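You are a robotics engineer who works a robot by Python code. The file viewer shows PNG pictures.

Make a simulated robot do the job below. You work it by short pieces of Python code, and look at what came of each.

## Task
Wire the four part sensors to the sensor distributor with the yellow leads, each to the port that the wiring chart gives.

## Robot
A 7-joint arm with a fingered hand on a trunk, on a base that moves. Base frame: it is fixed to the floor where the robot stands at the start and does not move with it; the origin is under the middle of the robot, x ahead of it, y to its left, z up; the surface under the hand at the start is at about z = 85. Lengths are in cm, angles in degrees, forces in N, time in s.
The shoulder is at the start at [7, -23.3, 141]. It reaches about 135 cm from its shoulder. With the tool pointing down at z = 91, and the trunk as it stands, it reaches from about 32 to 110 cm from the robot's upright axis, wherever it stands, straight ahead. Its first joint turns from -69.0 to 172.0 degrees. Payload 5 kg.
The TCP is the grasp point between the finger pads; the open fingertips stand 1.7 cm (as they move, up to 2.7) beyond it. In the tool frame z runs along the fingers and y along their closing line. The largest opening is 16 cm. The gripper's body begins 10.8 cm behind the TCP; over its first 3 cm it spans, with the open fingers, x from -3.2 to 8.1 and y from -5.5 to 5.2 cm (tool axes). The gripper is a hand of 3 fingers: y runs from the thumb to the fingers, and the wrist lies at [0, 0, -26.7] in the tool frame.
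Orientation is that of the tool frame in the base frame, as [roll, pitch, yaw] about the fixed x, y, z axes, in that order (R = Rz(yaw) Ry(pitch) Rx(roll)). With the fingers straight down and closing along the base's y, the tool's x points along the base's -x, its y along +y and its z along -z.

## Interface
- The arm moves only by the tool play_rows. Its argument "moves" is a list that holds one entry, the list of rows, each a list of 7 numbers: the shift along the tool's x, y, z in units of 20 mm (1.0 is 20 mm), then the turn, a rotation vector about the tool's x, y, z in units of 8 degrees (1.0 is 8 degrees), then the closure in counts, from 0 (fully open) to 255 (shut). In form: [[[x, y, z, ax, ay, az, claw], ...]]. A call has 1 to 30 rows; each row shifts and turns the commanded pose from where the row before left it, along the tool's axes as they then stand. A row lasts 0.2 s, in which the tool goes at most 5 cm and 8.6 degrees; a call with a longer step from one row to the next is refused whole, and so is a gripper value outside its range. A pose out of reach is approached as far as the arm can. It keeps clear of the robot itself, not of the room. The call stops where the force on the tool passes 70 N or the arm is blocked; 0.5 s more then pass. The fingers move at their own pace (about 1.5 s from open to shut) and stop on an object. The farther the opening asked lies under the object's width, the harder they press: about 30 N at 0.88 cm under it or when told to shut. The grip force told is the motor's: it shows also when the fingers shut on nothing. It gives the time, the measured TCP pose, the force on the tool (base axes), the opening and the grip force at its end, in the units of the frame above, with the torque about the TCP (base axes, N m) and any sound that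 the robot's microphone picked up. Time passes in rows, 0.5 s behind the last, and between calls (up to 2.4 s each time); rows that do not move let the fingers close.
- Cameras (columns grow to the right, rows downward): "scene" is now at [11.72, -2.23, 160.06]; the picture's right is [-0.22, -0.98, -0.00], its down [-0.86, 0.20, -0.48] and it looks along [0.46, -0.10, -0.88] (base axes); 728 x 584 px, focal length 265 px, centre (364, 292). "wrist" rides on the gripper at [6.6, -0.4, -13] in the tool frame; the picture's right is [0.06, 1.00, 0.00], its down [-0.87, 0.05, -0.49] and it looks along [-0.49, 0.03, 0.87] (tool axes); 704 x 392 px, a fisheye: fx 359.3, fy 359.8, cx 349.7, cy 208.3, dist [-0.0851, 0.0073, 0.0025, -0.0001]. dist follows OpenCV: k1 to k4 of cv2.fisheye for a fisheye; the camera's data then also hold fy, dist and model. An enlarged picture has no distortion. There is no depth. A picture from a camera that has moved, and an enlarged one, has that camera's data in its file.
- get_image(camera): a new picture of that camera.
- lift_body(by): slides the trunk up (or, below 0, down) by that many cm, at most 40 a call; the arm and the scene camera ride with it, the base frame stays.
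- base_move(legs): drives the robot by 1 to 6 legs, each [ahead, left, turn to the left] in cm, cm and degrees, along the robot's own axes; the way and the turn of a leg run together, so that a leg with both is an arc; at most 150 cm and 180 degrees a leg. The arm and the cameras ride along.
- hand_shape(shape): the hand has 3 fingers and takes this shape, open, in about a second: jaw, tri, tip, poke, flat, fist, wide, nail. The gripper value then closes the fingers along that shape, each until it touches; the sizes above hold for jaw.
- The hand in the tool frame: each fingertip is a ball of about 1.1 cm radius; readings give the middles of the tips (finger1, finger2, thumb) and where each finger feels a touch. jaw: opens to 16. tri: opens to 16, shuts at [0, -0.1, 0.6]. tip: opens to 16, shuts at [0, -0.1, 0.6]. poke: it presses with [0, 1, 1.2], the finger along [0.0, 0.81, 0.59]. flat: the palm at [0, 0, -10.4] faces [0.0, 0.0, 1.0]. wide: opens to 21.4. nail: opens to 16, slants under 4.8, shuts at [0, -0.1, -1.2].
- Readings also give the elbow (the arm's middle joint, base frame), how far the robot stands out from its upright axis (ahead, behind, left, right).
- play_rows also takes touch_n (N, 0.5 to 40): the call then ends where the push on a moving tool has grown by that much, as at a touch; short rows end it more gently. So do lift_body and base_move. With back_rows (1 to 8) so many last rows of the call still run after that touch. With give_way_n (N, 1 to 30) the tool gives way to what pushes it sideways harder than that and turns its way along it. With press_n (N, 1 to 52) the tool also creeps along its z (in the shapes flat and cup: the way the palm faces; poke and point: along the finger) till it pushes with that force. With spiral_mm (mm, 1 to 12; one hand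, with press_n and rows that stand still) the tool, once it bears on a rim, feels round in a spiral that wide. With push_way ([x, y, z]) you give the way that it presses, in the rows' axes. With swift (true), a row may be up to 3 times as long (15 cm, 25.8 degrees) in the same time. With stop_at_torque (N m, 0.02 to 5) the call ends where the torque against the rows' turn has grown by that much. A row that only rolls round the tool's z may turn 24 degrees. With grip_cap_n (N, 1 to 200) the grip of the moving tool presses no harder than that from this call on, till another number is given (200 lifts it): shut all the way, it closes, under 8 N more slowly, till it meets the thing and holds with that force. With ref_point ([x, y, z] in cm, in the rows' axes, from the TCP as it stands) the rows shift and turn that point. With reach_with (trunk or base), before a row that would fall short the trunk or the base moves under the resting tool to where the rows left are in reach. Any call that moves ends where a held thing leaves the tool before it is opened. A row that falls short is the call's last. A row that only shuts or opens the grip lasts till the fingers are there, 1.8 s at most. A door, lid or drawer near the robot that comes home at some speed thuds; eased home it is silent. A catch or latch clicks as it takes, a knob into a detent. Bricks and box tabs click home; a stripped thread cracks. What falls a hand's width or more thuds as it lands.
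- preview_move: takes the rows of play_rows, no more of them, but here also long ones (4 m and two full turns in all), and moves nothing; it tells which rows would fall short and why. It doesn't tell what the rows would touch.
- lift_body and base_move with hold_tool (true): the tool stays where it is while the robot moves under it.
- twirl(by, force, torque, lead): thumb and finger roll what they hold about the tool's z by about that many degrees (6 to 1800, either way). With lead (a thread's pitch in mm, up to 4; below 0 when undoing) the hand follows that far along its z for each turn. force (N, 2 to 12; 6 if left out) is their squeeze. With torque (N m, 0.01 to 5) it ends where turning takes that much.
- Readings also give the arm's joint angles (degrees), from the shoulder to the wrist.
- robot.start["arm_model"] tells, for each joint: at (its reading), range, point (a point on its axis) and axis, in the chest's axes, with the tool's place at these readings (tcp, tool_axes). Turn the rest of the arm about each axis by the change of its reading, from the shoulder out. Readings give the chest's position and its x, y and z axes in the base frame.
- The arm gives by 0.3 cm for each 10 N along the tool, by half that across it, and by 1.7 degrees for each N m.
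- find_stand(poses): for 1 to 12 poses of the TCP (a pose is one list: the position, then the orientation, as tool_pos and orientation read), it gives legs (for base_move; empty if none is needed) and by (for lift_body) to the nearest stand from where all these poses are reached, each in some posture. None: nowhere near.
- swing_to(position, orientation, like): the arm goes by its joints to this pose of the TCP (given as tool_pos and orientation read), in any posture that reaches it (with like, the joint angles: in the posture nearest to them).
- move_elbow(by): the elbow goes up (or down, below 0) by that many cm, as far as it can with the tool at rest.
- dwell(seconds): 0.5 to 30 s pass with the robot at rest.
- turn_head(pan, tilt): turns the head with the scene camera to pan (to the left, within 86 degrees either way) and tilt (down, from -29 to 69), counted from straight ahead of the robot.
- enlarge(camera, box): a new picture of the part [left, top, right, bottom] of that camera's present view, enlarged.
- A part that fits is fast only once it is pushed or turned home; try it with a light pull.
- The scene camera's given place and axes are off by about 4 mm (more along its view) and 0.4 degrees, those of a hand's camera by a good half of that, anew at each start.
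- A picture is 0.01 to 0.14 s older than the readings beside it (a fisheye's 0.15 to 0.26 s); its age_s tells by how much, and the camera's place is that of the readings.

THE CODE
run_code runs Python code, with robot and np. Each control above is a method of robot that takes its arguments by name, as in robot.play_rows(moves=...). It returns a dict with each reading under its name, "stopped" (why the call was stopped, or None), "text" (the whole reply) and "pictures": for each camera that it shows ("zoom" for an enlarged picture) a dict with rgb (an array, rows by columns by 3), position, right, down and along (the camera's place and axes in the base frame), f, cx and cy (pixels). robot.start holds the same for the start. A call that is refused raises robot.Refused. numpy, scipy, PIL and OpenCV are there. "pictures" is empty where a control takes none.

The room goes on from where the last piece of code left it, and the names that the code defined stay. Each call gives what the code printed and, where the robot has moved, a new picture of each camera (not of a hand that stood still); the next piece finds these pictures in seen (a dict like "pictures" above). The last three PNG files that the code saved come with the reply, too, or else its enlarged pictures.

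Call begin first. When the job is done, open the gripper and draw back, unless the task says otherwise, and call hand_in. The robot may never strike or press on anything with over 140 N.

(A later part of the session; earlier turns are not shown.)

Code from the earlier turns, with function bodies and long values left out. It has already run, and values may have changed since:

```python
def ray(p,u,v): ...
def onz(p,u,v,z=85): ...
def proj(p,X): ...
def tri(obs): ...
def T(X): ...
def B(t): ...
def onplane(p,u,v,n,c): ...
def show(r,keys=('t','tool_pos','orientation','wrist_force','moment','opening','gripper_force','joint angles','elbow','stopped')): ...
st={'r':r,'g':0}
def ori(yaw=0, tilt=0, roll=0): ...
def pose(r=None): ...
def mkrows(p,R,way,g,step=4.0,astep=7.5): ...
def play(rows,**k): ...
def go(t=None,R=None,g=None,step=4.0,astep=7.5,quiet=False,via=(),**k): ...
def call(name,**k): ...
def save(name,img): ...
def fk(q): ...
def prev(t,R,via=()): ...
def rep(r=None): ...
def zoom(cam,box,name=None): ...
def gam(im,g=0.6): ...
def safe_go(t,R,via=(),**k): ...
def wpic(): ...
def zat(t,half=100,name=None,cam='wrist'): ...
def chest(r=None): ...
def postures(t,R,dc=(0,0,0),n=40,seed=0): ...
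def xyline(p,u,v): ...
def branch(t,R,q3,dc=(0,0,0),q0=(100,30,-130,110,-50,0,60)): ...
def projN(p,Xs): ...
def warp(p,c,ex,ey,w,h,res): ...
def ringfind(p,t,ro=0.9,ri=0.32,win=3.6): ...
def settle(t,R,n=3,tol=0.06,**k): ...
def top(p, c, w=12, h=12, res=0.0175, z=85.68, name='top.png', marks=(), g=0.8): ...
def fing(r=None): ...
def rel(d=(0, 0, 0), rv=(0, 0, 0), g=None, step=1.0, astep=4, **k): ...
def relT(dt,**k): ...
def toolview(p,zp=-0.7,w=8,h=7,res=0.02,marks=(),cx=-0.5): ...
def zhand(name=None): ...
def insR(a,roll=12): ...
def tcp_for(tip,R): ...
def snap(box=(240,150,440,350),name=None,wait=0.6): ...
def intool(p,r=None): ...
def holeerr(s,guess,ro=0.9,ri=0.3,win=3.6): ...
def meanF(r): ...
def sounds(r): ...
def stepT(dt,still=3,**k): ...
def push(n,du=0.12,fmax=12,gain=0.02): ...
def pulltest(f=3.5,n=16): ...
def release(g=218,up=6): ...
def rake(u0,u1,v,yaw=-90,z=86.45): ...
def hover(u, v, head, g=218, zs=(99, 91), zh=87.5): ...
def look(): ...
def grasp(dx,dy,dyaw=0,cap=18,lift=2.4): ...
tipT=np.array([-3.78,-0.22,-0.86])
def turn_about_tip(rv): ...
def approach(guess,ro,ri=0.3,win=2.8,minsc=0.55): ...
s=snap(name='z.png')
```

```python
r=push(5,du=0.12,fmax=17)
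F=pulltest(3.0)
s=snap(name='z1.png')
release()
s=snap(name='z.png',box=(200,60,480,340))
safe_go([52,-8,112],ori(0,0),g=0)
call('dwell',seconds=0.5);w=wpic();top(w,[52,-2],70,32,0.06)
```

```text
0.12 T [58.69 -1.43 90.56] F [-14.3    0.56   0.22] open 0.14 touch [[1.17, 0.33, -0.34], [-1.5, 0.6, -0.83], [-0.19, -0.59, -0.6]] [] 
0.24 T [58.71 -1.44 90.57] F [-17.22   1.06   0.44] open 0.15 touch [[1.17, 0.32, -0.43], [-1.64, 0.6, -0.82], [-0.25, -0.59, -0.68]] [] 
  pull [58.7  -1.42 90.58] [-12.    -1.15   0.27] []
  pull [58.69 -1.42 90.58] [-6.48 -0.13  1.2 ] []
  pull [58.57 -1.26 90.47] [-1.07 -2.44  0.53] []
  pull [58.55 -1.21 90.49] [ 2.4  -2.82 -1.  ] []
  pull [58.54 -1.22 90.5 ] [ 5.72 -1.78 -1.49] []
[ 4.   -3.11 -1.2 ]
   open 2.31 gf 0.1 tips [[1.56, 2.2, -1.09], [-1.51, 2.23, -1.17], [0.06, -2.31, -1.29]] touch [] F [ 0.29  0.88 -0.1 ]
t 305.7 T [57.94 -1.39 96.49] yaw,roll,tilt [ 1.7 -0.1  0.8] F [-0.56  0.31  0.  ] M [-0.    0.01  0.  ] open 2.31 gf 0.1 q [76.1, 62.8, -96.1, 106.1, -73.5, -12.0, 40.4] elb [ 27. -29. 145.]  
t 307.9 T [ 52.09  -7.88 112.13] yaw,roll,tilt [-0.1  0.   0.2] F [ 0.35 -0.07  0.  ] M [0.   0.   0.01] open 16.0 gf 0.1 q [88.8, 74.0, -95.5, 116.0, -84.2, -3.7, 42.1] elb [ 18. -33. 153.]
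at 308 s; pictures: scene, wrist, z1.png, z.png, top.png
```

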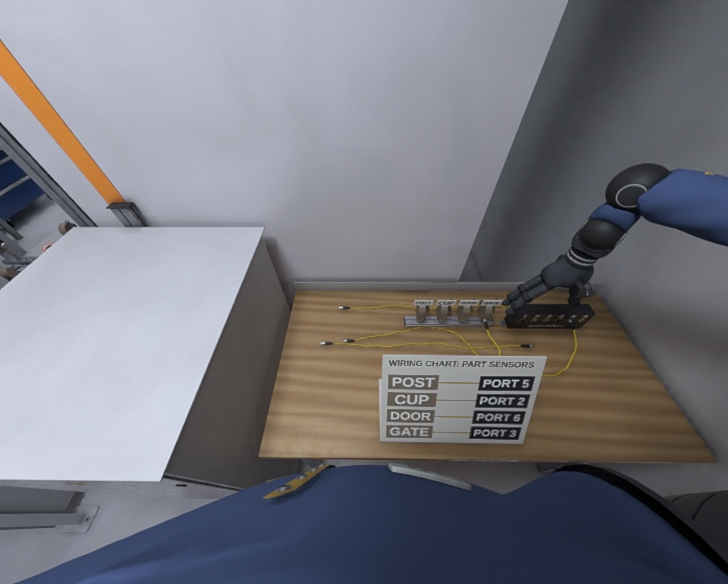

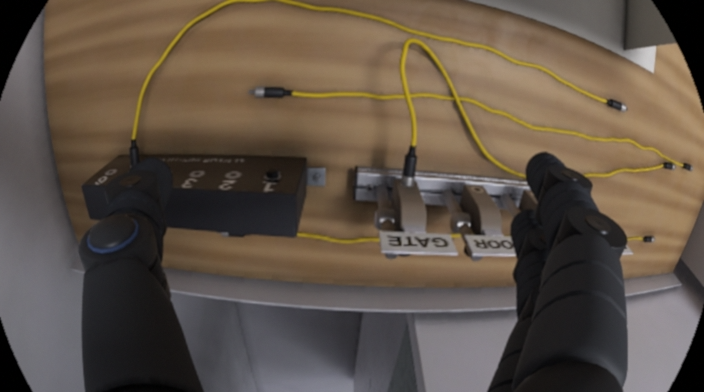

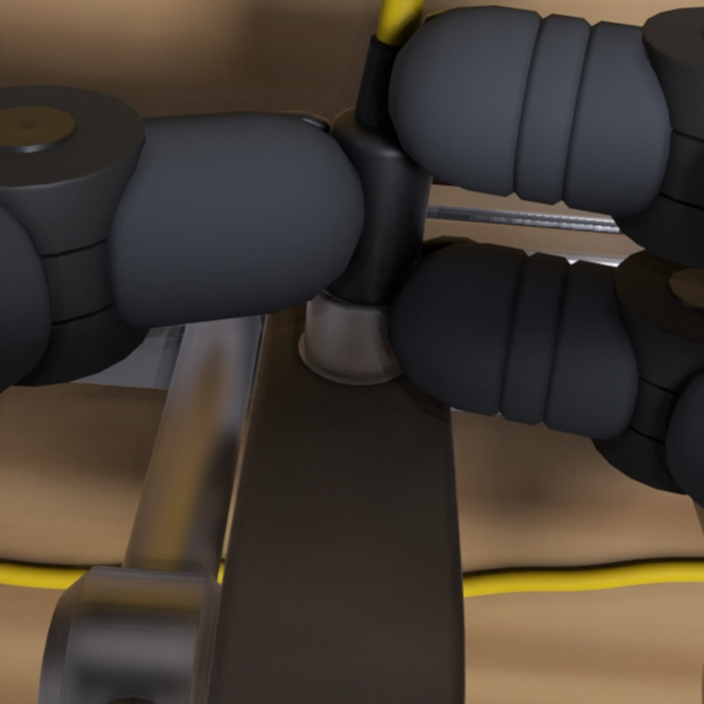

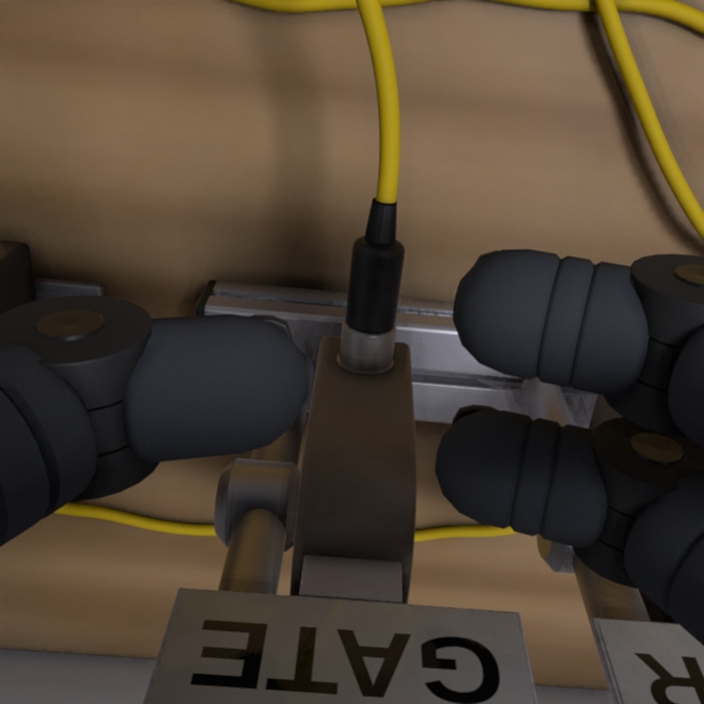

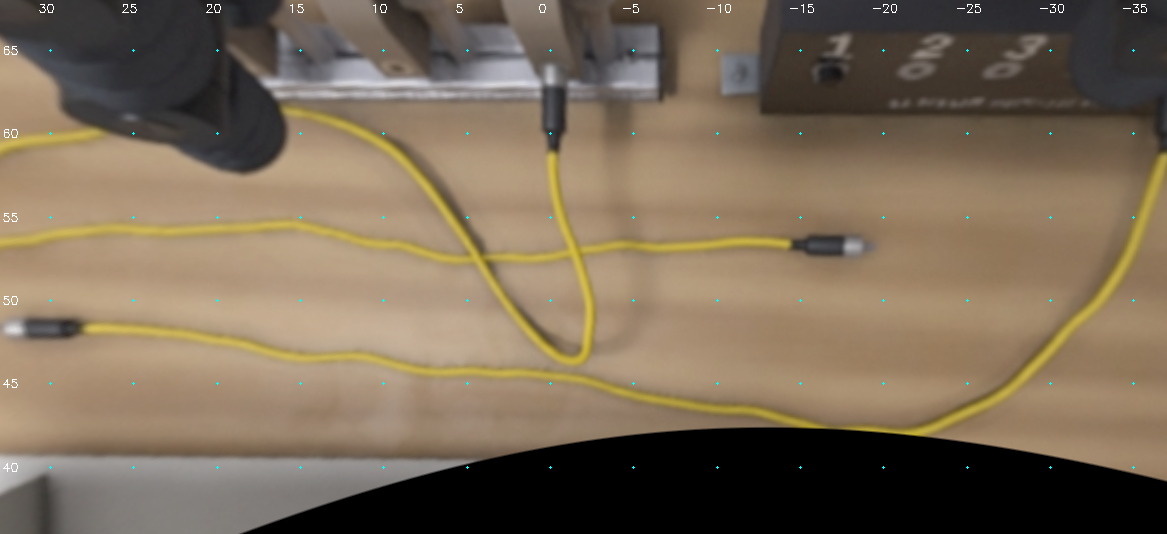

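```python
call('move_elbow',by=5);rep()
safe_go([48,-17,103],ori(-90,0))
rake(56.4,52.4,-16.9)
safe_go([51,-15,100],ori(-90,0))
call('dwell',seconds=0.5);w=wpic();top(w,[52,-17],24,16,0.03)
```

```text
t 310.0 T [ 51.96  -8.09 111.92] yaw,roll,tilt [-0.1 -0.2  0.1] F [0.74 0.3  0.3 ] M [-0.04  0.01  0.01] open 16.0 gf 0.0 q [105.0, 72.6, -116.5, 116.3, -77.3, -1.8, 42.8] elb [ 19. -33. 158.]  
t 312.9 T [ 48.24 -16.66 103.22] yaw,roll,tilt [-90.1   0.   -0.2] F [ 0.67 -0.05  1.1 ] M [ 0.08 -0.01  0.03] open 16.0 gf 0.1 q [99.7, 80.0, -118.9, 111.6, -71.2, -5.7, 120.6] elb [ 12. -35. 154.]  
t 314.1 T [ 47.4 -16.8 101.6] yaw,roll,tilt [-90.13  -7.2    0.2 ] F [ 0.9 -0.6  0.7] M [-0.02  0.05 -0.01] open 16.0 gf 0.0 q [98.0, 75.8, -119.6, 107.3, -74.7, -1.5, 120.8] elb [ 16. -34. 154.]  
t 315.3 T [ 47.31 -17.06  91.8 ] yaw,roll,tilt [-89.89  -7.    -0.1 ] F [-0.28 -0.11  1.3 ] M [-0.04 -0.03 -0.04] open 16.0 gf 0.1 q [91.9, 72.2, -124.7, 102.3, -63.8, -3.1, 118.7] elb [ 19. -33. 151.]  
t 317.6 T [ 47.5  -16.87  89.38] yaw,roll,tilt [-89.89  -6.9   -0.1 ] F [ 0.43  1.04 -0.8 ] M [ 0.01 -0.02 -0.04] open 16.0 gf 0.1 q [88.4, 71.4, -122.6, 101.1, -62.6, -3.8, 118.3] elb [ 20. -33. 150.]  
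t 320.2 T [ 47.57 -16.96  87.72] yaw,roll,tilt [-89.79  -6.8   -0.1 ] F [-0.5 -0.1  1.4] M [-0.   -0.1  -0.01] open 16.0 gf 0.0 q [86.6, 70.6, -122.4, 99.9, -60.9, -4.1, 118.0] elb [ 21. -32. 149.] STOP stopped in row 10: the force on the tool changed by as much as was asked; the commanded pose now lies on the row's line, as far along as the tool got
   open 16.0 gf 0.0 tips [[1.45, 9.15, 0.63], [-1.51, 9.14, 0.61], [0.01, -9.15, 0.57]] touch ['touch: [[1.5, 9.16, 1.56], [-1.55, 9.2, 1.58], -]'] F [-0.5 -0.1  1.4]
tip z [ 56.48 -16.96  86.04]
t 323.3 T [ 43.41 -17.01  87.9 ] yaw,roll,tilt [-89.79  -6.9   -0.1 ] F [ 0.17 -0.15  0.2 ] M [ 0.   -0.01  0.  ] open 15.97 gf 0.1 q [85.9, 74.5, -122.0, 104.4, -61.3, -6.6, 118.0] elb [ 17. -33. 149.]  
t 325.2 T [ 43.8  -16.98  94.46] yaw,roll,tilt [-89.78  -6.7   -0.2 ] F [ 0.09  0.58 -0.5 ] M [0.   0.   0.01] open 15.97 gf 0.0 q [93.4, 77.1, -122.0, 108.1, -68.3, -4.8, 119.4] elb [ 15. -34. 151.]  
t 326.2 T [ 50.84 -14.99 100.05] yaw,roll,tilt [-90.1  -0.6   0.2] F [-0.45  0.03  0.1 ] M [0.02 0.01 0.05] open 15.97 gf 0.1 q [96.3, 75.4, -118.5, 108.4, -68.8, -5.6, 122.1] elb [ 17. -34. 153.]
at 327 s; pictures: scene, wrist, z0.png, top.png
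```

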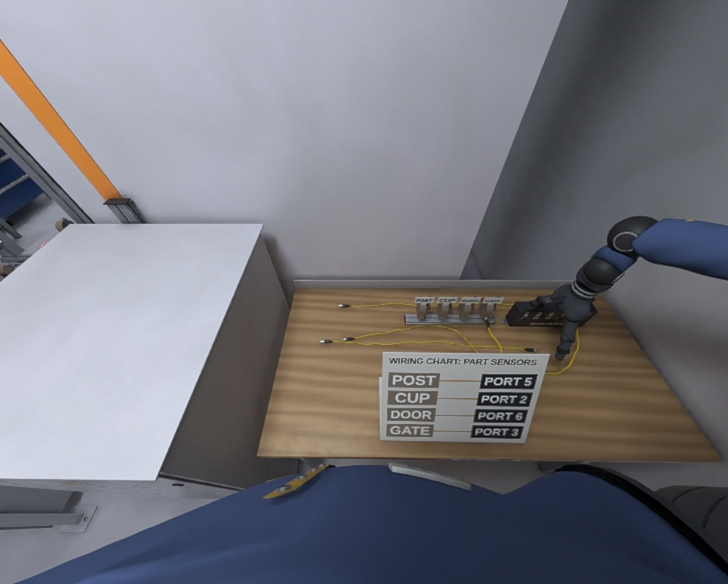

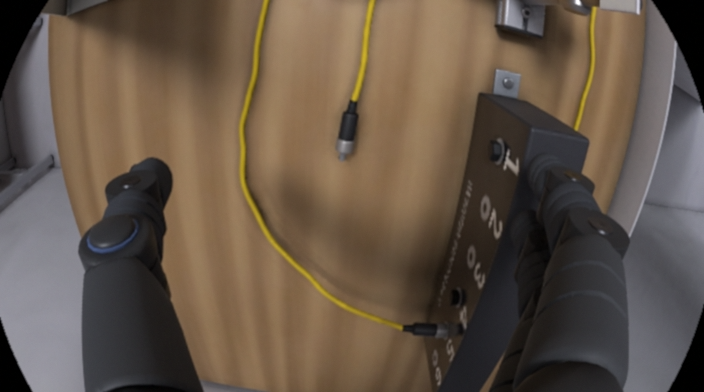

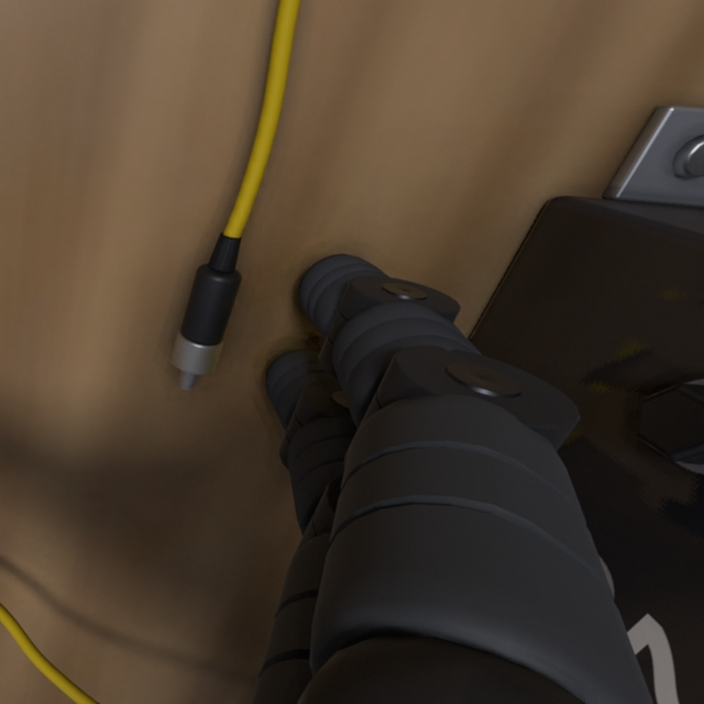

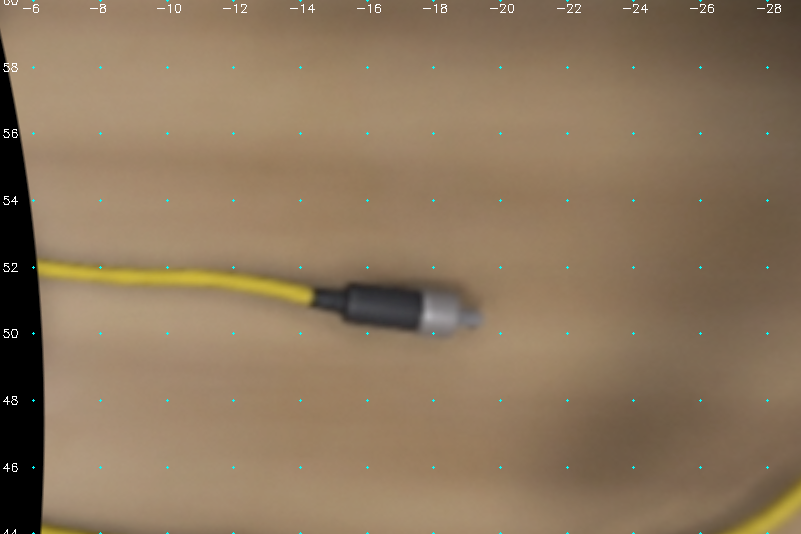

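```python
play([[0,0,0,0,0,0,218]])
s=hover(50.55,-18.65,-97.5)
```

```text
t 330.3 T [ 51.23 -15.9   98.87] yaw,roll,tilt [-94.5   0.1  -0.1] F [ 0.57 -1.39 -0.1 ] M [-0.01  0.04  0.04] open 2.4 gf 0.1 q [95.1, 75.6, -118.4, 107.2, -67.2, -6.0, 124.9] elb [ 16. -34. 152.]  
   open 2.4 gf 0.0 tips [[1.52, 2.24, -1.18], [-1.56, 2.15, -1.13], [-0.04, -2.38, -1.31]] touch [] F [0.15 0.17 0.3 ]
t 334.2 T [ 51.23 -15.78  91.03] yaw,roll,tilt [-94.4   0.2   0. ] F [0.35 0.47 0.2 ] M [-0.01  0.02  0.03] open 2.4 gf 0.2 q [88.2, 72.4, -120.4, 103.0, -58.5, -8.0, 123.3] elb [ 19. -33. 150.]  
t 336.0 T [ 50.92 -15.73  87.36] yaw,roll,tilt [-94.7  -0.1   0. ] F [-0.54 -0.01  0.  ] M [-0.03  0.01 -0.01] open 2.4 gf 0.1 q [87.7, 70.7, -124.1, 101.3, -54.5, -7.8, 123.4] elb [ 20. -32. 149.]
at 337 s; pictures: scene, wrist, top.png
```

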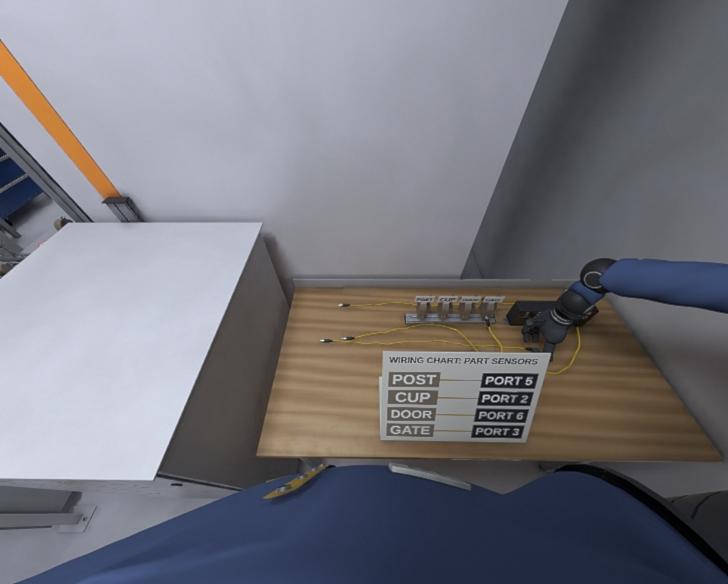

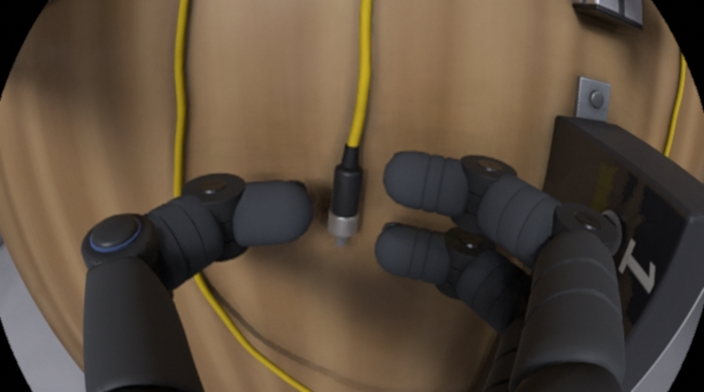

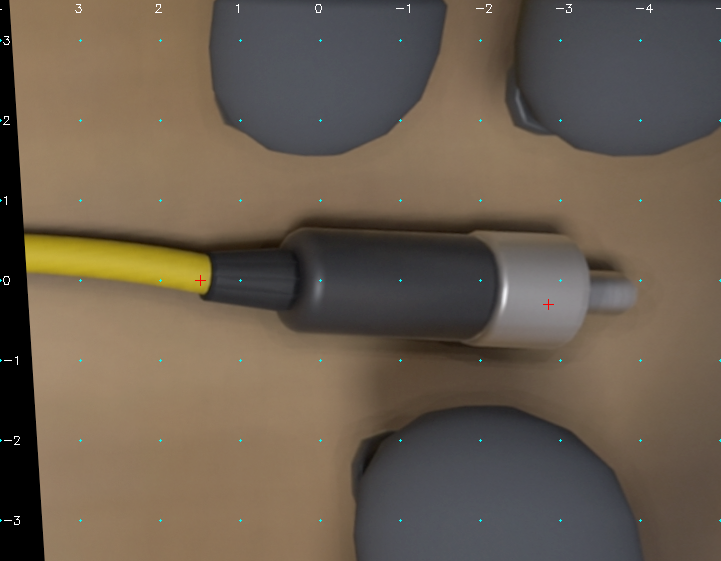

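```python
s=grasp(-0.08,0.1)
```

```text
t 340.5 T [ 51.   -16.03  84.93] yaw,roll,tilt [-94.7   0.   -0. ] F [ 0.49 -0.66  1.  ] M [ 0.02 -0.   -0.01] open 2.39 gf 0.2 q [81.8, 70.3, -119.1, 99.0, -53.8, -8.5, 121.7] elb [ 21. -32. 147.] STOP stopped in row 7: the force on the tool changed by as much as was asked; the commanded pose now lies on the row's line, as far along as the tool got
   open 2.39 gf 0.2 tips [[1.52, 2.24, -1.18], [-1.56, 2.15, -1.13], [-0.04, -2.41, -1.44]] touch ['touch: [[1.44, 1.78, -0.09], -, -]'] F [ 0.49 -0.66  1.  ]
   open 0.66 gf 5.2 tips [[1.52, 1.18, -1.2], [-1.49, 1.42, -1.17], [0.06, -1.55, -1.29]] touch ['touch: [[1.49, 0.48, -0.6], [-1.47, 0.52, -0.88], [0.04, -0.77, -0.89]]'] F [-0.52 -0.32  2.3 ]
t 344.4 T [ 50.92 -16.03  86.99] yaw,roll,tilt [-94.7   0.   -0. ] F [-0.02  0.32 -0.1 ] M [ 0.02 -0.03  0.01] open 0.63 gf 5.0 q [83.1, 71.5, -117.9, 100.7, -56.3, -8.6, 122.1] elb [ 20. -32. 147.]  
   open 0.63 gf 5.0 tips [[1.52, 1.18, -1.2], [-1.49, 1.42, -1.17], [0.06, -1.55, -1.29]] touch ['touch: [[1.48, 0.31, -0.83], [-1.5, 0.53, -0.82], [-0.12, -0.69, -1.06]]'] F [-0.02  0.32 -0.1 ]
   open 0.43 gf 18.3 tips [[1.47, 0.97, -1.18], [-1.43, 1.27, -1.18], [-0.06, -1.5, -1.42]] touch ['touch: [[1.44, 0.28, -0.75], [-1.48, 0.5, -1.0], [-0.03, -0.6, -1.02]]'] F [ 0.51  0.86 -0.5 ]
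at 347 s; pictures: scene, wrist, top.png
```

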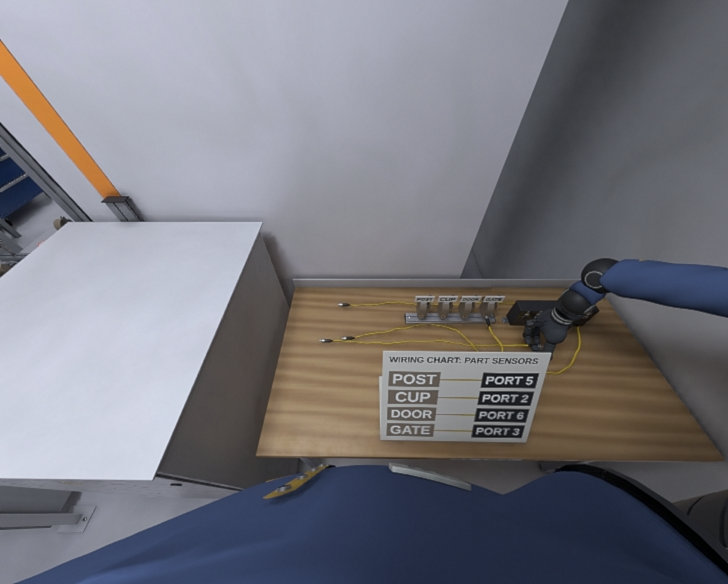

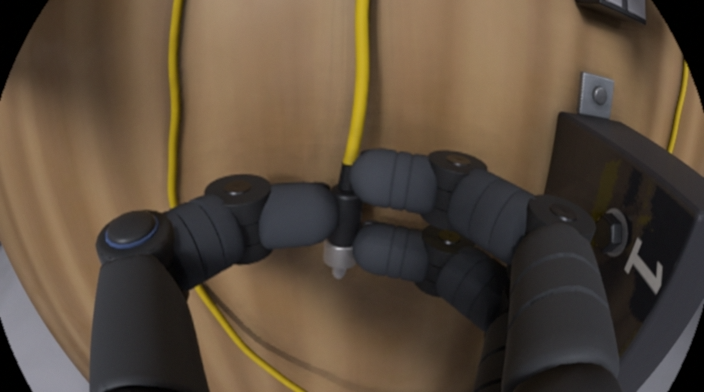

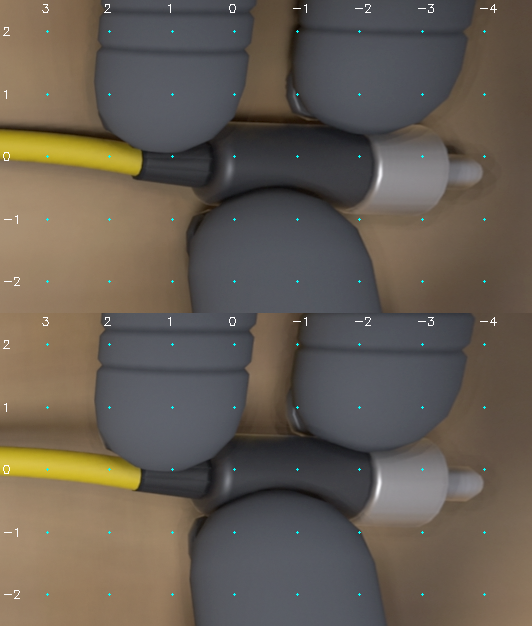

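```python
tipT=np.array([-3.85,-0.26,-0.82]);aT=np.array([-5.5,-0.18,-0.2])
Ri=insR(aT,12)
safe_go([50,-20,93],ori(0,0),via=[([49,-19,92],ori(-75,0))],step=1.5,astep=5);fing()
safe_go(tcp_for([58.6,-19.9,91.3],Ri),Ri,step=1.2,astep=4);fing()
s=snap(name='z.png');save('top.png',toolview(s['t'],zp=-0.72,res=0.016,w=8.5,h=5))
e,sc=holeerr(s,[61.5,-19.9,91.2])
```

```text
t 351.3 T [ 50.1  -20.01  93.19] yaw,roll,tilt [-0.2 -0.2 -0.1] F [-0.07 -0.35  0.9 ] M [ 0.02 -0.01 -0.04] open 0.39 gf 18.6 q [92.4, 76.0, -122.3, 102.3, -60.7, -6.0, 25.1] elb [ 16. -34. 151.]  
   open 0.39 gf 18.6 tips [[1.47, 0.97, -1.18], [-1.43, 1.27, -1.18], [0.02, -1.44, -1.44]] touch ['touch: [[1.34, 0.36, -0.72], [-1.48, 0.49, -0.99], [-0.07, -0.61, -1.02]]'] F [-0.07 -0.35  0.9 ]
t 352.8 T [ 54.85 -19.85  90.48] yaw,roll,tilt [ 2.08 12.1  -1.53] F [ 0.2   0.84 -0.3 ] M [ 0.    0.   -0.03] open 0.39 gf 17.9 q [88.9, 71.3, -122.1, 89.5, -54.8, 11.6, 16.4] elb [ 20. -32. 150.]  
   open 0.39 gf 17.9 tips [[1.47, 0.97, -1.18], [-1.43, 1.27, -1.18], [0.02, -1.44, -1.44]] touch ['touch: [[1.42, 0.26, -0.63], [-1.51, 0.49, -1.03], [-0.15, -0.55, -1.01]]'] F [ 0.2   0.84 -0.3 ]
hole [ 61.5  -20.04  91.06] score 0.93 tip [ 58.82 -20.16  90.99] err [2.68 0.12 0.07]
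at 353 s; pictures: scene, wrist, z.png, top.png
```

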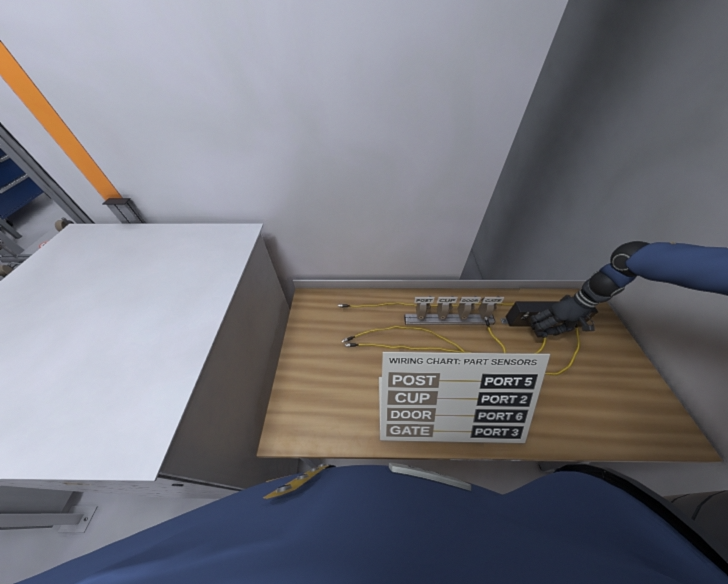

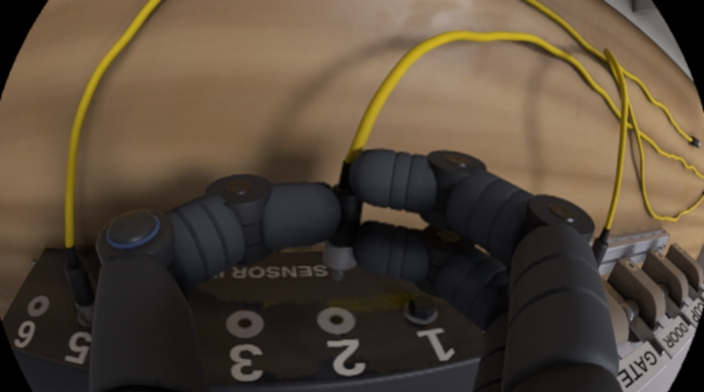

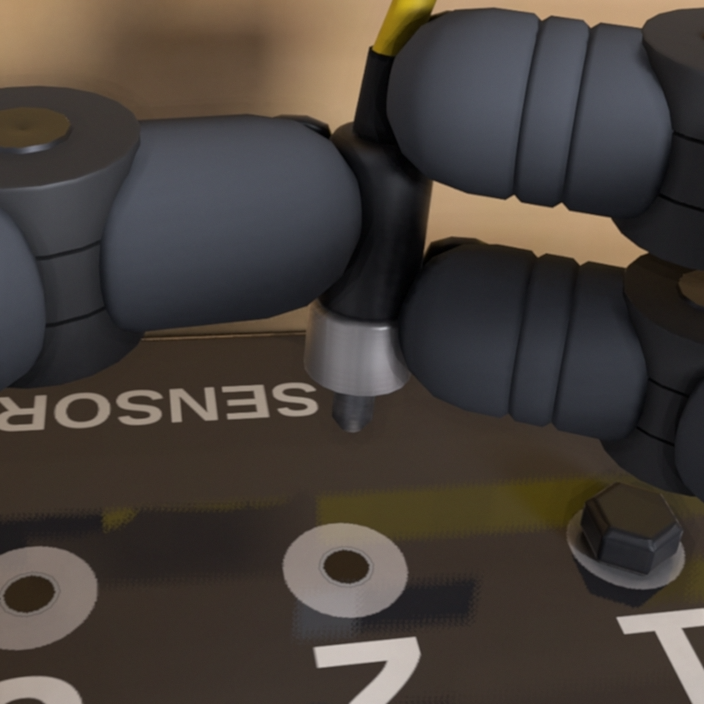

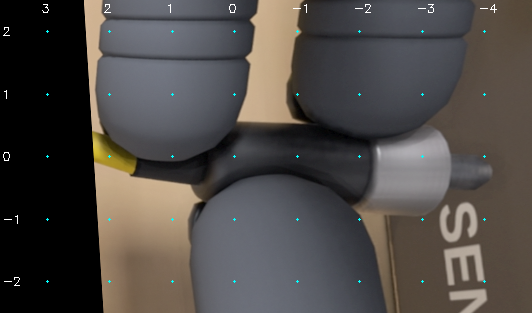

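```python
tipT=np.array([-3.85,-0.26,-0.9])
turn_about_tip([0,1.5,0]);rep()
s=approach([61.5,-19.95,91.15],0.9,win=3.2)
```

```text
t 354.0 T [ 54.83 -19.92  90.8 ] yaw,roll,tilt [ 2.1  12.28 -3.28] F [-0.42 -0.28 -0.3 ] M [-0.01 -0.01  0.01] open 0.39 gf 18.0 q [89.0, 70.3, -122.2, 88.3, -56.4, 12.9, 16.0] elb [ 21. -32. 150.]  
hole [ 61.5  -19.87  91.29] score 0.93 tip [ 58.73 -20.08  91.4 ] err [ 2.77  0.21 -0.11]
hole [ 61.5  -19.95  91.07] score 0.92 tip [ 60.08 -19.93  91.01] err [ 1.42 -0.02  0.06]
t 360.2 T [ 57.72 -19.54  90.68] yaw,roll,tilt [ 2.   12.28 -3.28] F [ 0.6  -0.94 -0.3 ] M [-0.01  0.01 -0.06] open 0.31 gf 18.2 q [88.2, 67.5, -121.3, 84.8, -56.8, 14.4, 16.0] elb [ 23. -31. 150.] STOP stopped in row 12: the force on the tool changed by as much as was asked; the commanded pose now lies on the row's line, as far along as the tool got
   open 0.31 gf 18.2 tips [[1.47, 0.97, -1.18], [-1.49, 1.21, -1.21], [0.04, -1.4, -1.3]] touch ['touch: [[1.34, 0.32, -0.47], [-1.48, 0.58, -0.86], [-0.02, -0.55, -0.84]]'] F [ 0.6  -0.94 -0.3 ]
tip [ 61.64 -19.83  91.21] tip px [350.95 426.74]
at 361 s; pictures: scene, wrist, z0.png, z.png
```

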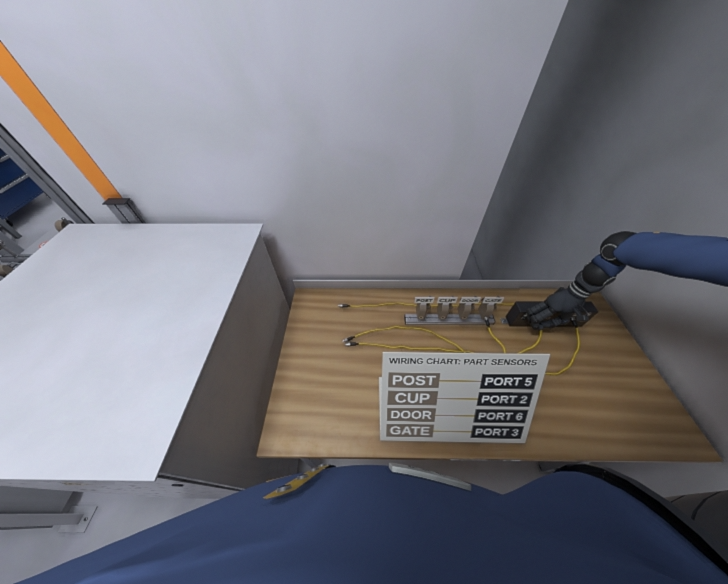

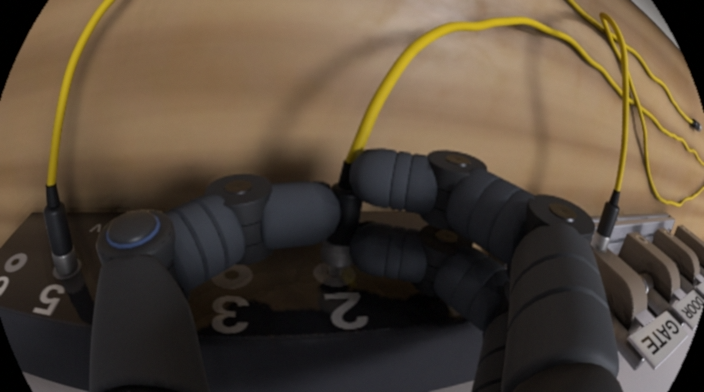

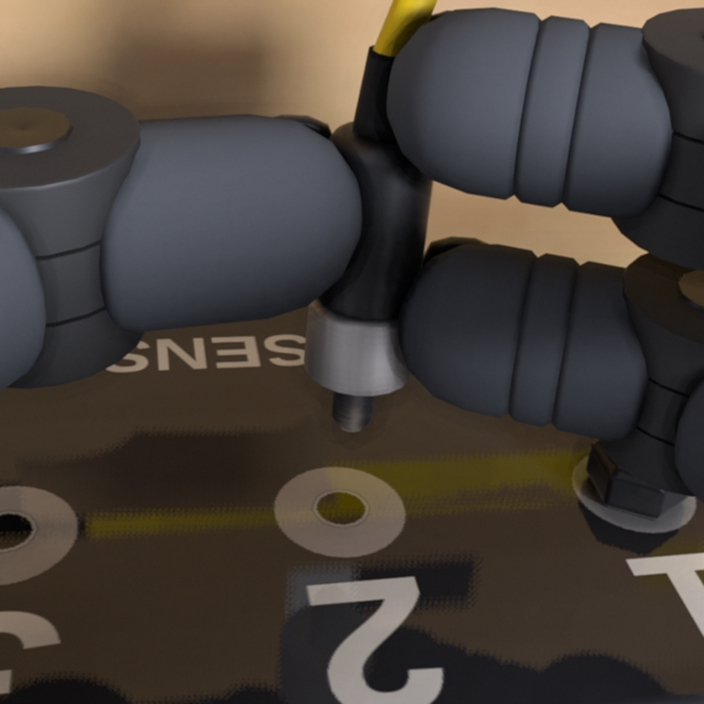

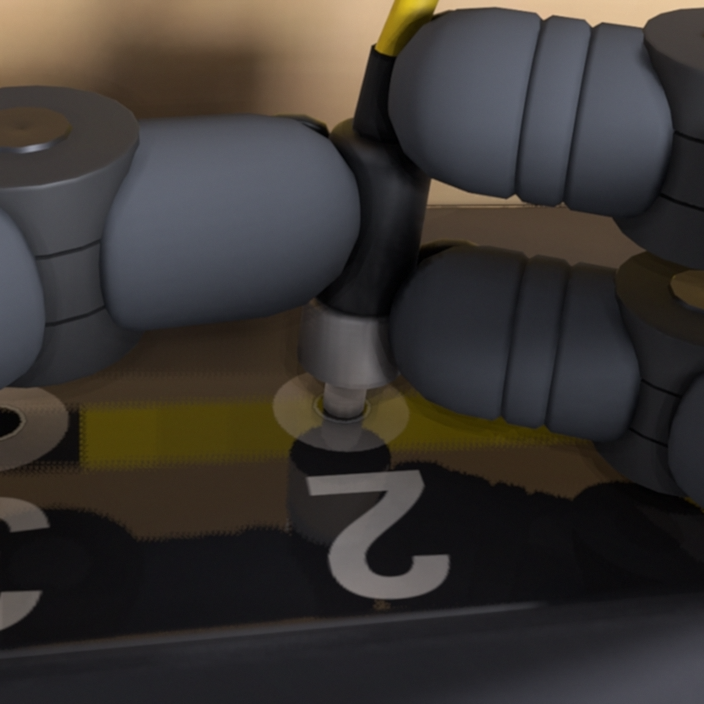

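```python
def seat(fmax=23,cap=22):
    play([[0,0,0,0,0,0,255]]*2,grip_cap_n=cap)
    r=push(20,du=0.13,fmax=fmax,gain=0.025)
    ok=any('snap' in x for x in sounds(r))
    if ok: r=push(6,du=0.12,fmax=17)
    s=snap(name='z.png');print(ok,T(s['P']+s['R']@tipT));return ok
stepT([0,-0.08,-0.03])
ok=seat()
```

```text
0.13 T [ 57.69 -19.42  90.73] F [-1.88 -0.3   0.47] open 0.22 touch [[1.5, 0.33, -0.35], [-1.53, 0.34, -0.87], [-0.14, -0.64, -0.6]] [] 
0.26 T [ 57.76 -19.49  90.64] F [-3.75  0.02  0.22] open 0.18 touch [[1.49, 0.31, -0.39], [-1.48, 0.37, -0.92], [-0.16, -0.74, -0.71]] [] 
0.39 T [ 57.94 -19.5   90.73] F [-5.63  0.18  0.61] open 0.18 touch [[1.48, 0.31, -0.4], [-1.52, 0.38, -0.92], [-0.27, -0.57, -0.65]] [] 
0.52 T [ 57.96 -19.45  90.72] F [-6.39 -1.52  0.56] open 0.18 touch [[1.47, 0.34, -0.47], [-1.53, 0.43, -0.91], [-0.19, -0.71, -0.75]] [] 
0.65 T [ 57.91 -19.41  90.6 ] F [-7.8  -0.23  1.02] open 0.18 touch [[1.44, 0.23, -0.37], [-1.58, 0.45, -0.83], [-0.21, -0.67, -0.77]] [] 
0.78 T [ 58.16 -19.45  90.66] F [-9.47 -0.17  1.48] open 0.17 touch [[1.48, 0.32, -0.35], [-1.51, 0.35, -0.88], [-0.23, -0.72, -0.62]] [] 
0.91 T [ 58.09 -19.42  90.5 ] F [-11.75   0.59   1.46] open 0.17 touch [[1.48, 0.28, -0.41], [-1.47, 0.41, -0.9], [-0.12, -0.75, -0.69]] [] 
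1.04 T [ 58.31 -19.33  90.64] F [-10.53   0.09   1.05] open 0.14 touch [[1.43, 0.3, -0.34], [-1.54, 0.42, -0.94], [-0.28, -0.69, -0.55]] ['heard: snap'] 
0.12 T [ 58.38 -19.35  90.62] F [-12.7    0.82   1.58] open 0.14 touch [[1.48, 0.24, -0.42], [-1.53, 0.54, -0.89], [-0.06, -0.69, -0.58]] [] 
0.24 T [ 58.51 -19.6   90.74] F [-14.05   1.29   2.89] open 0.14 touch [[1.48, 0.24, -0.4], [-1.68, 0.5, -0.84], [-0.03, -0.6, -0.57]] [] 
0.36 T [ 58.53 -19.58  90.76] F [-16.     0.06   1.02] open 0.14 touch [[1.56, 0.31, -0.33], [-1.58, 0.49, -0.85], [-0.2, -0.76, -0.65]] [] 
0.48 T [ 58.54 -19.59  90.76] F [-18.85  -0.66   1.59] open 0.14 touch [[1.53, 0.32, -0.39], [-1.56, 0.37, -0.95], [-0.23, -0.66, -0.65]] [] 
True [ 62.53 -19.77  91.29]
at 376 s; pictures: scene, wrist, z.png
```

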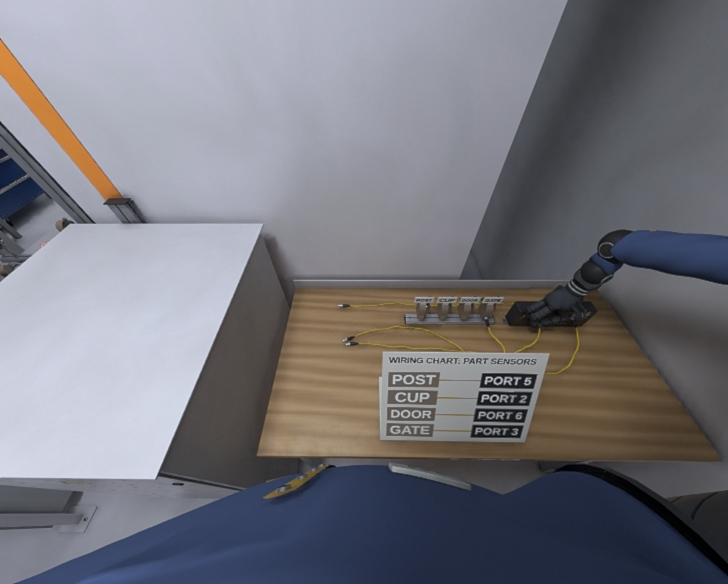

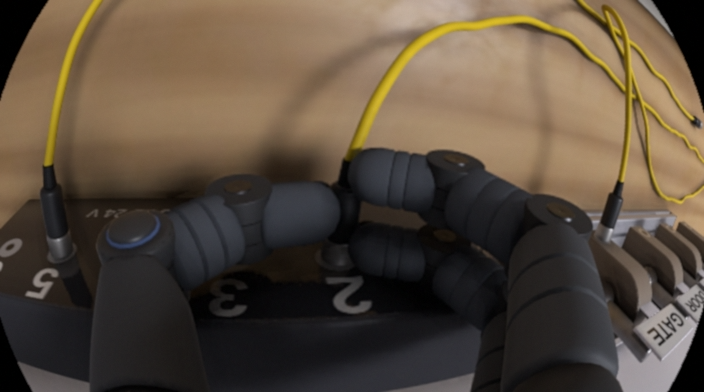

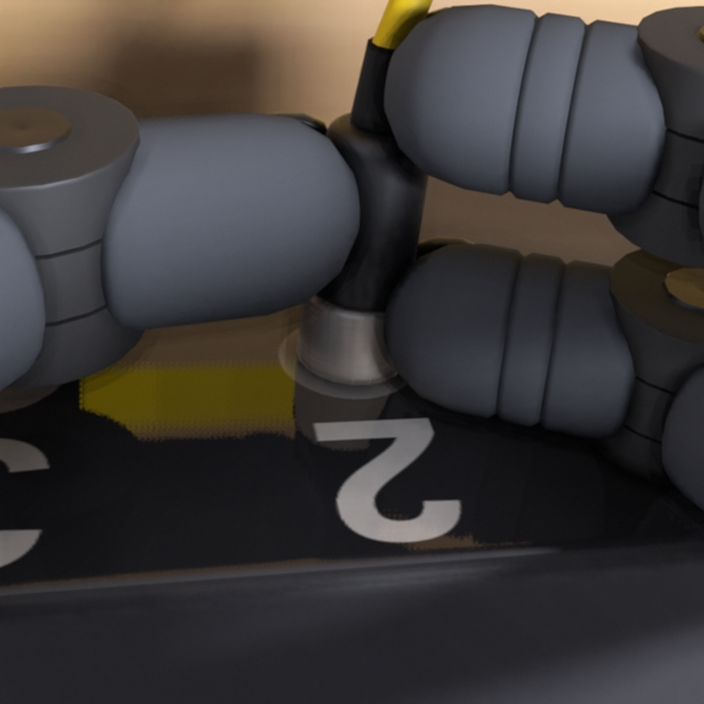

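```python
def release(g=218,up=6):
    r=stepT([0.2,0,0]);print(meanF(r))
    play([[0,0,0,0,0,0,g]]*3);fing()
    r=relT([-0.7,0,0],step=0.3)
    d=-T(pose()[1][:,2])*up;d[0]=min(d[0],-0.5)
    r=relT(d,step=1.0,touch_n=6);rep()
    if r['stopped']: raise RuntimeError(r['text'])
F=pulltest(2.8)
release()
s=snap(name='z.png',box=(200,60,480,340))
safe_go([54,0,113],ori(0,0),via=[([54,-20,104],ori(0,0))],g=0)
call('move_elbow',by=5);rep()
safe_go([58,40,112],ori(0,-5))
call('dwell',seconds=0.5);w=wpic();top(w,[60,40],56,40,0.055)
```

```text
pull [ 58.54 -19.58  90.77] [-14.34  -1.36   1.06] []
  pull [ 58.52 -19.57  90.79] [-6.37 -2.3  -0.69] []
  pull [ 58.48 -19.55  90.83] [-0.3  -2.79 -1.71] []
  pull [ 58.47 -19.53  90.86] [ 2.33 -1.26 -1.8 ] []
  pull [ 58.41 -19.44  90.73] [ 4.95 -1.13 -3.21] []
[ 1.57 -0.22 -1.38]
   open 2.43 gf 0.0 tips [[1.47, 2.17, -1.14], [-1.57, 2.35, -1.19], [-0.01, -2.44, -1.35]] touch ['touch: [-, [-2.54, 5.33, -2.86], -]'] F [-2.2   0.61 -0.9 ]
t 387.3 T [ 57.17 -20.86  96.83] yaw,roll,tilt [ 2.1  12.28 -3.28] F [-1.3  0.   0.9] M [0.04 0.02 0.02] open 2.29 gf 0.0 q [96.7, 70.7, -123.2, 88.2, -62.9, 15.3, 15.3] elb [ 21. -32. 152.]  
t 390.0 T [ 53.81   0.23 113.01] yaw,roll,tilt [-0.  -0.3  0. ] F [-0.33 -0.78  0.4 ] M [ 0.03 -0.02  0.01] open 15.83 gf 0.1 q [107.0, 64.8, -116.0, 119.4, -77.7, 0.5, 53.2] elb [ 26. -29. 159.]  
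t 391.2 T [ 53.86   0.25 113.03] yaw,roll,tilt [ 0.1 -0.2  0. ] F [-0.38  0.92  0.7 ] M [ 0.01  0.02 -0.02] open 15.83 gf 0.1 q [118.5, 61.5, -131.4, 119.9, -70.1, 3.3, 54.3] elb [ 26. -28. 164.]  
t 394.3 T [ 58.52  40.04 112.03] yaw,roll,tilt [-0.22  0.3  -4.6 ] F [-1.23  0.36  0.  ] M [0. 0. 0.] open 15.83 gf 0.1 q [105.5, 21.7, -117.3, 110.3, -65.3, 10.7, 86.9] elb [ 51.   2. 166.]
at 395 s; pictures: scene, wrist, z.png, top.png
```

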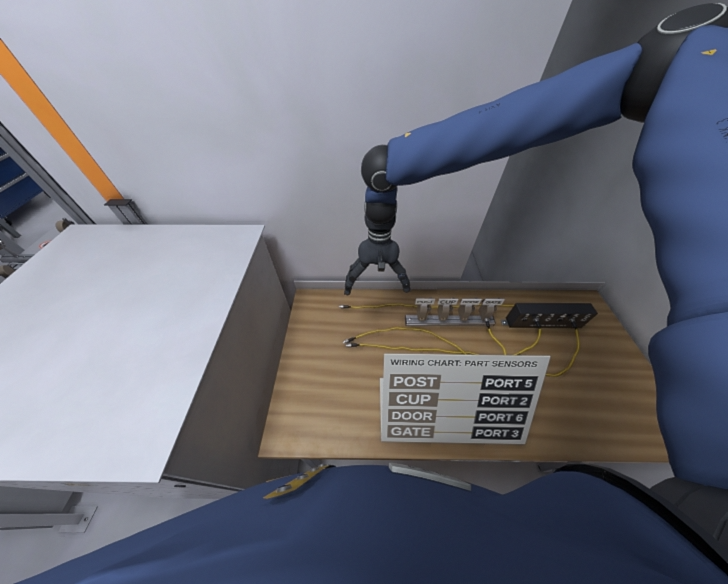

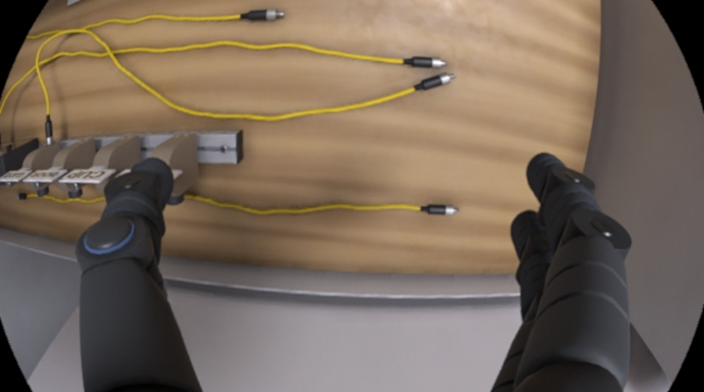

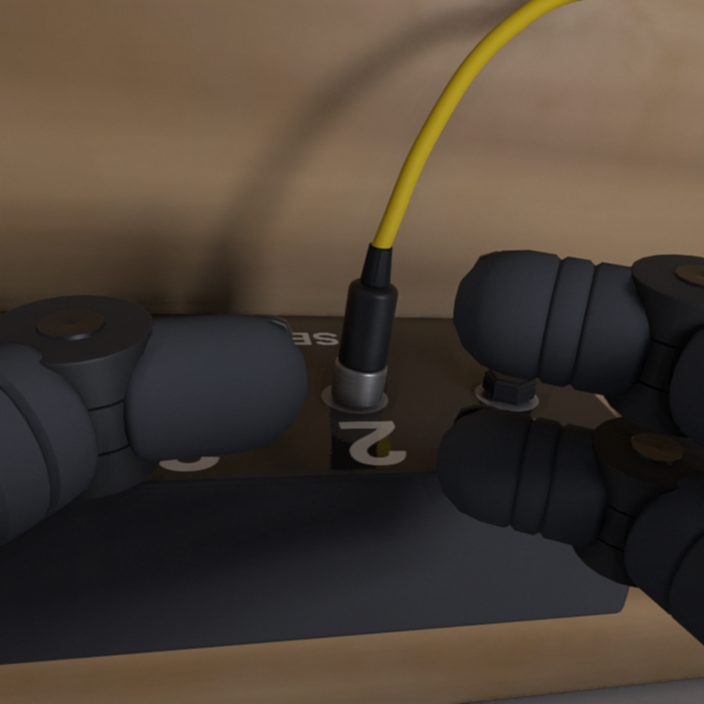

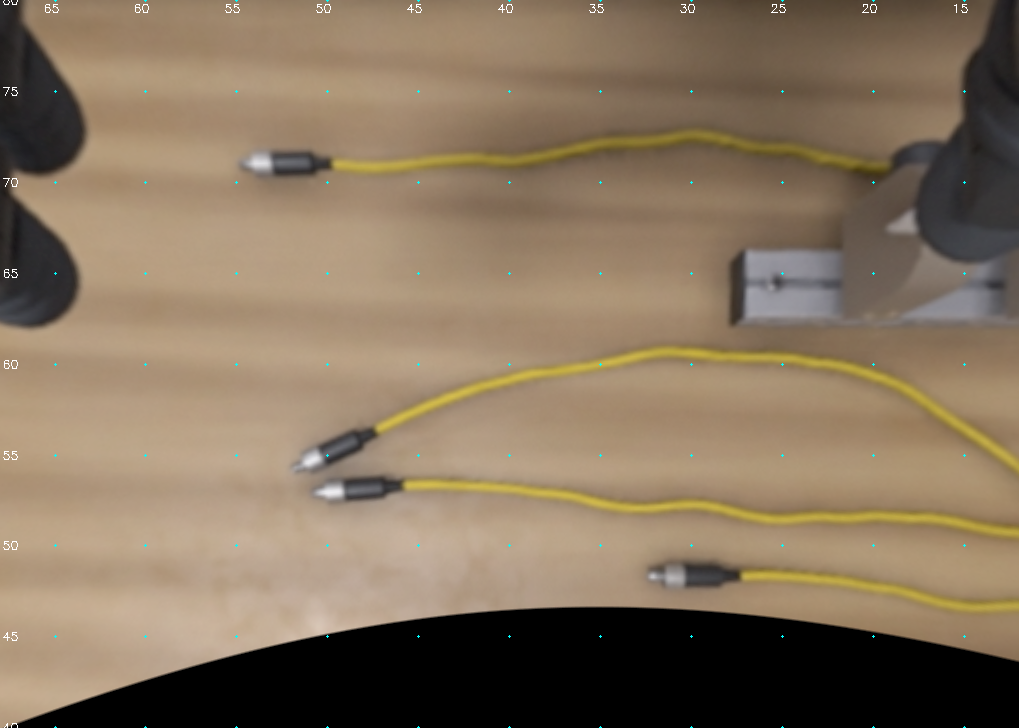

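```python
Rk=ori(95,0,7);offk=T(Rk@np.array([0,-9.17,0.52]))
atk=lambda u,v,z:np.array([u,v,z])-offk
safe_go([54,52,108],ori(95,0))
safe_go(atk(54.5,48.2,98),Rk);safe_go(atk(54.5,48.2,89),Rk,step=2,touch_n=5)
s=snap(box=(20,40,300,320),name='z.png');top(s['z'],[54.5,48],12,10,0.0175,marks=[T(s['P'])+offk]);print(T(s['P'])+offk,T(pose()[0])+offk)
```

```text
t 397.9 T [ 53.66  51.78 107.88] yaw,roll,tilt [95.2  0.5 -0.2] F [ 0.05  0.13 -0.1 ] M [0.04 0.02 0.01] open 15.83 gf 0.0 q [108.0, 6.3, -123.6, 111.4, -54.9, 6.2, 6.4] elb [ 53.  17. 168.]  
t 399.2 T [45.58 47.5  99.61] yaw,roll,tilt [94.52  7.    0.2 ] F [ 0.54  0.01 -0.2 ] M [ 0.   -0.03  0.  ] open 15.83 gf 0.1 q [101.5, 8.6, -127.4, 116.1, -52.1, 2.3, 7.8] elb [ 55.  15. 161.]  
t 403.8 T [45.61 47.24 90.68] yaw,roll,tilt [95.21  7.1   0.1 ] F [0.76 0.53 0.3 ] M [ 0.01 -0.03 -0.01] open 15.83 gf 0.0 q [89.0, 10.0, -125.9, 108.7, -55.6, -4.9, 0.3] elb [ 55.  13. 151.]  
[54.58 48.   88.97] [54.62 48.02 89.06]
at 404 s; pictures: scene, wrist, z.png, top.png
```

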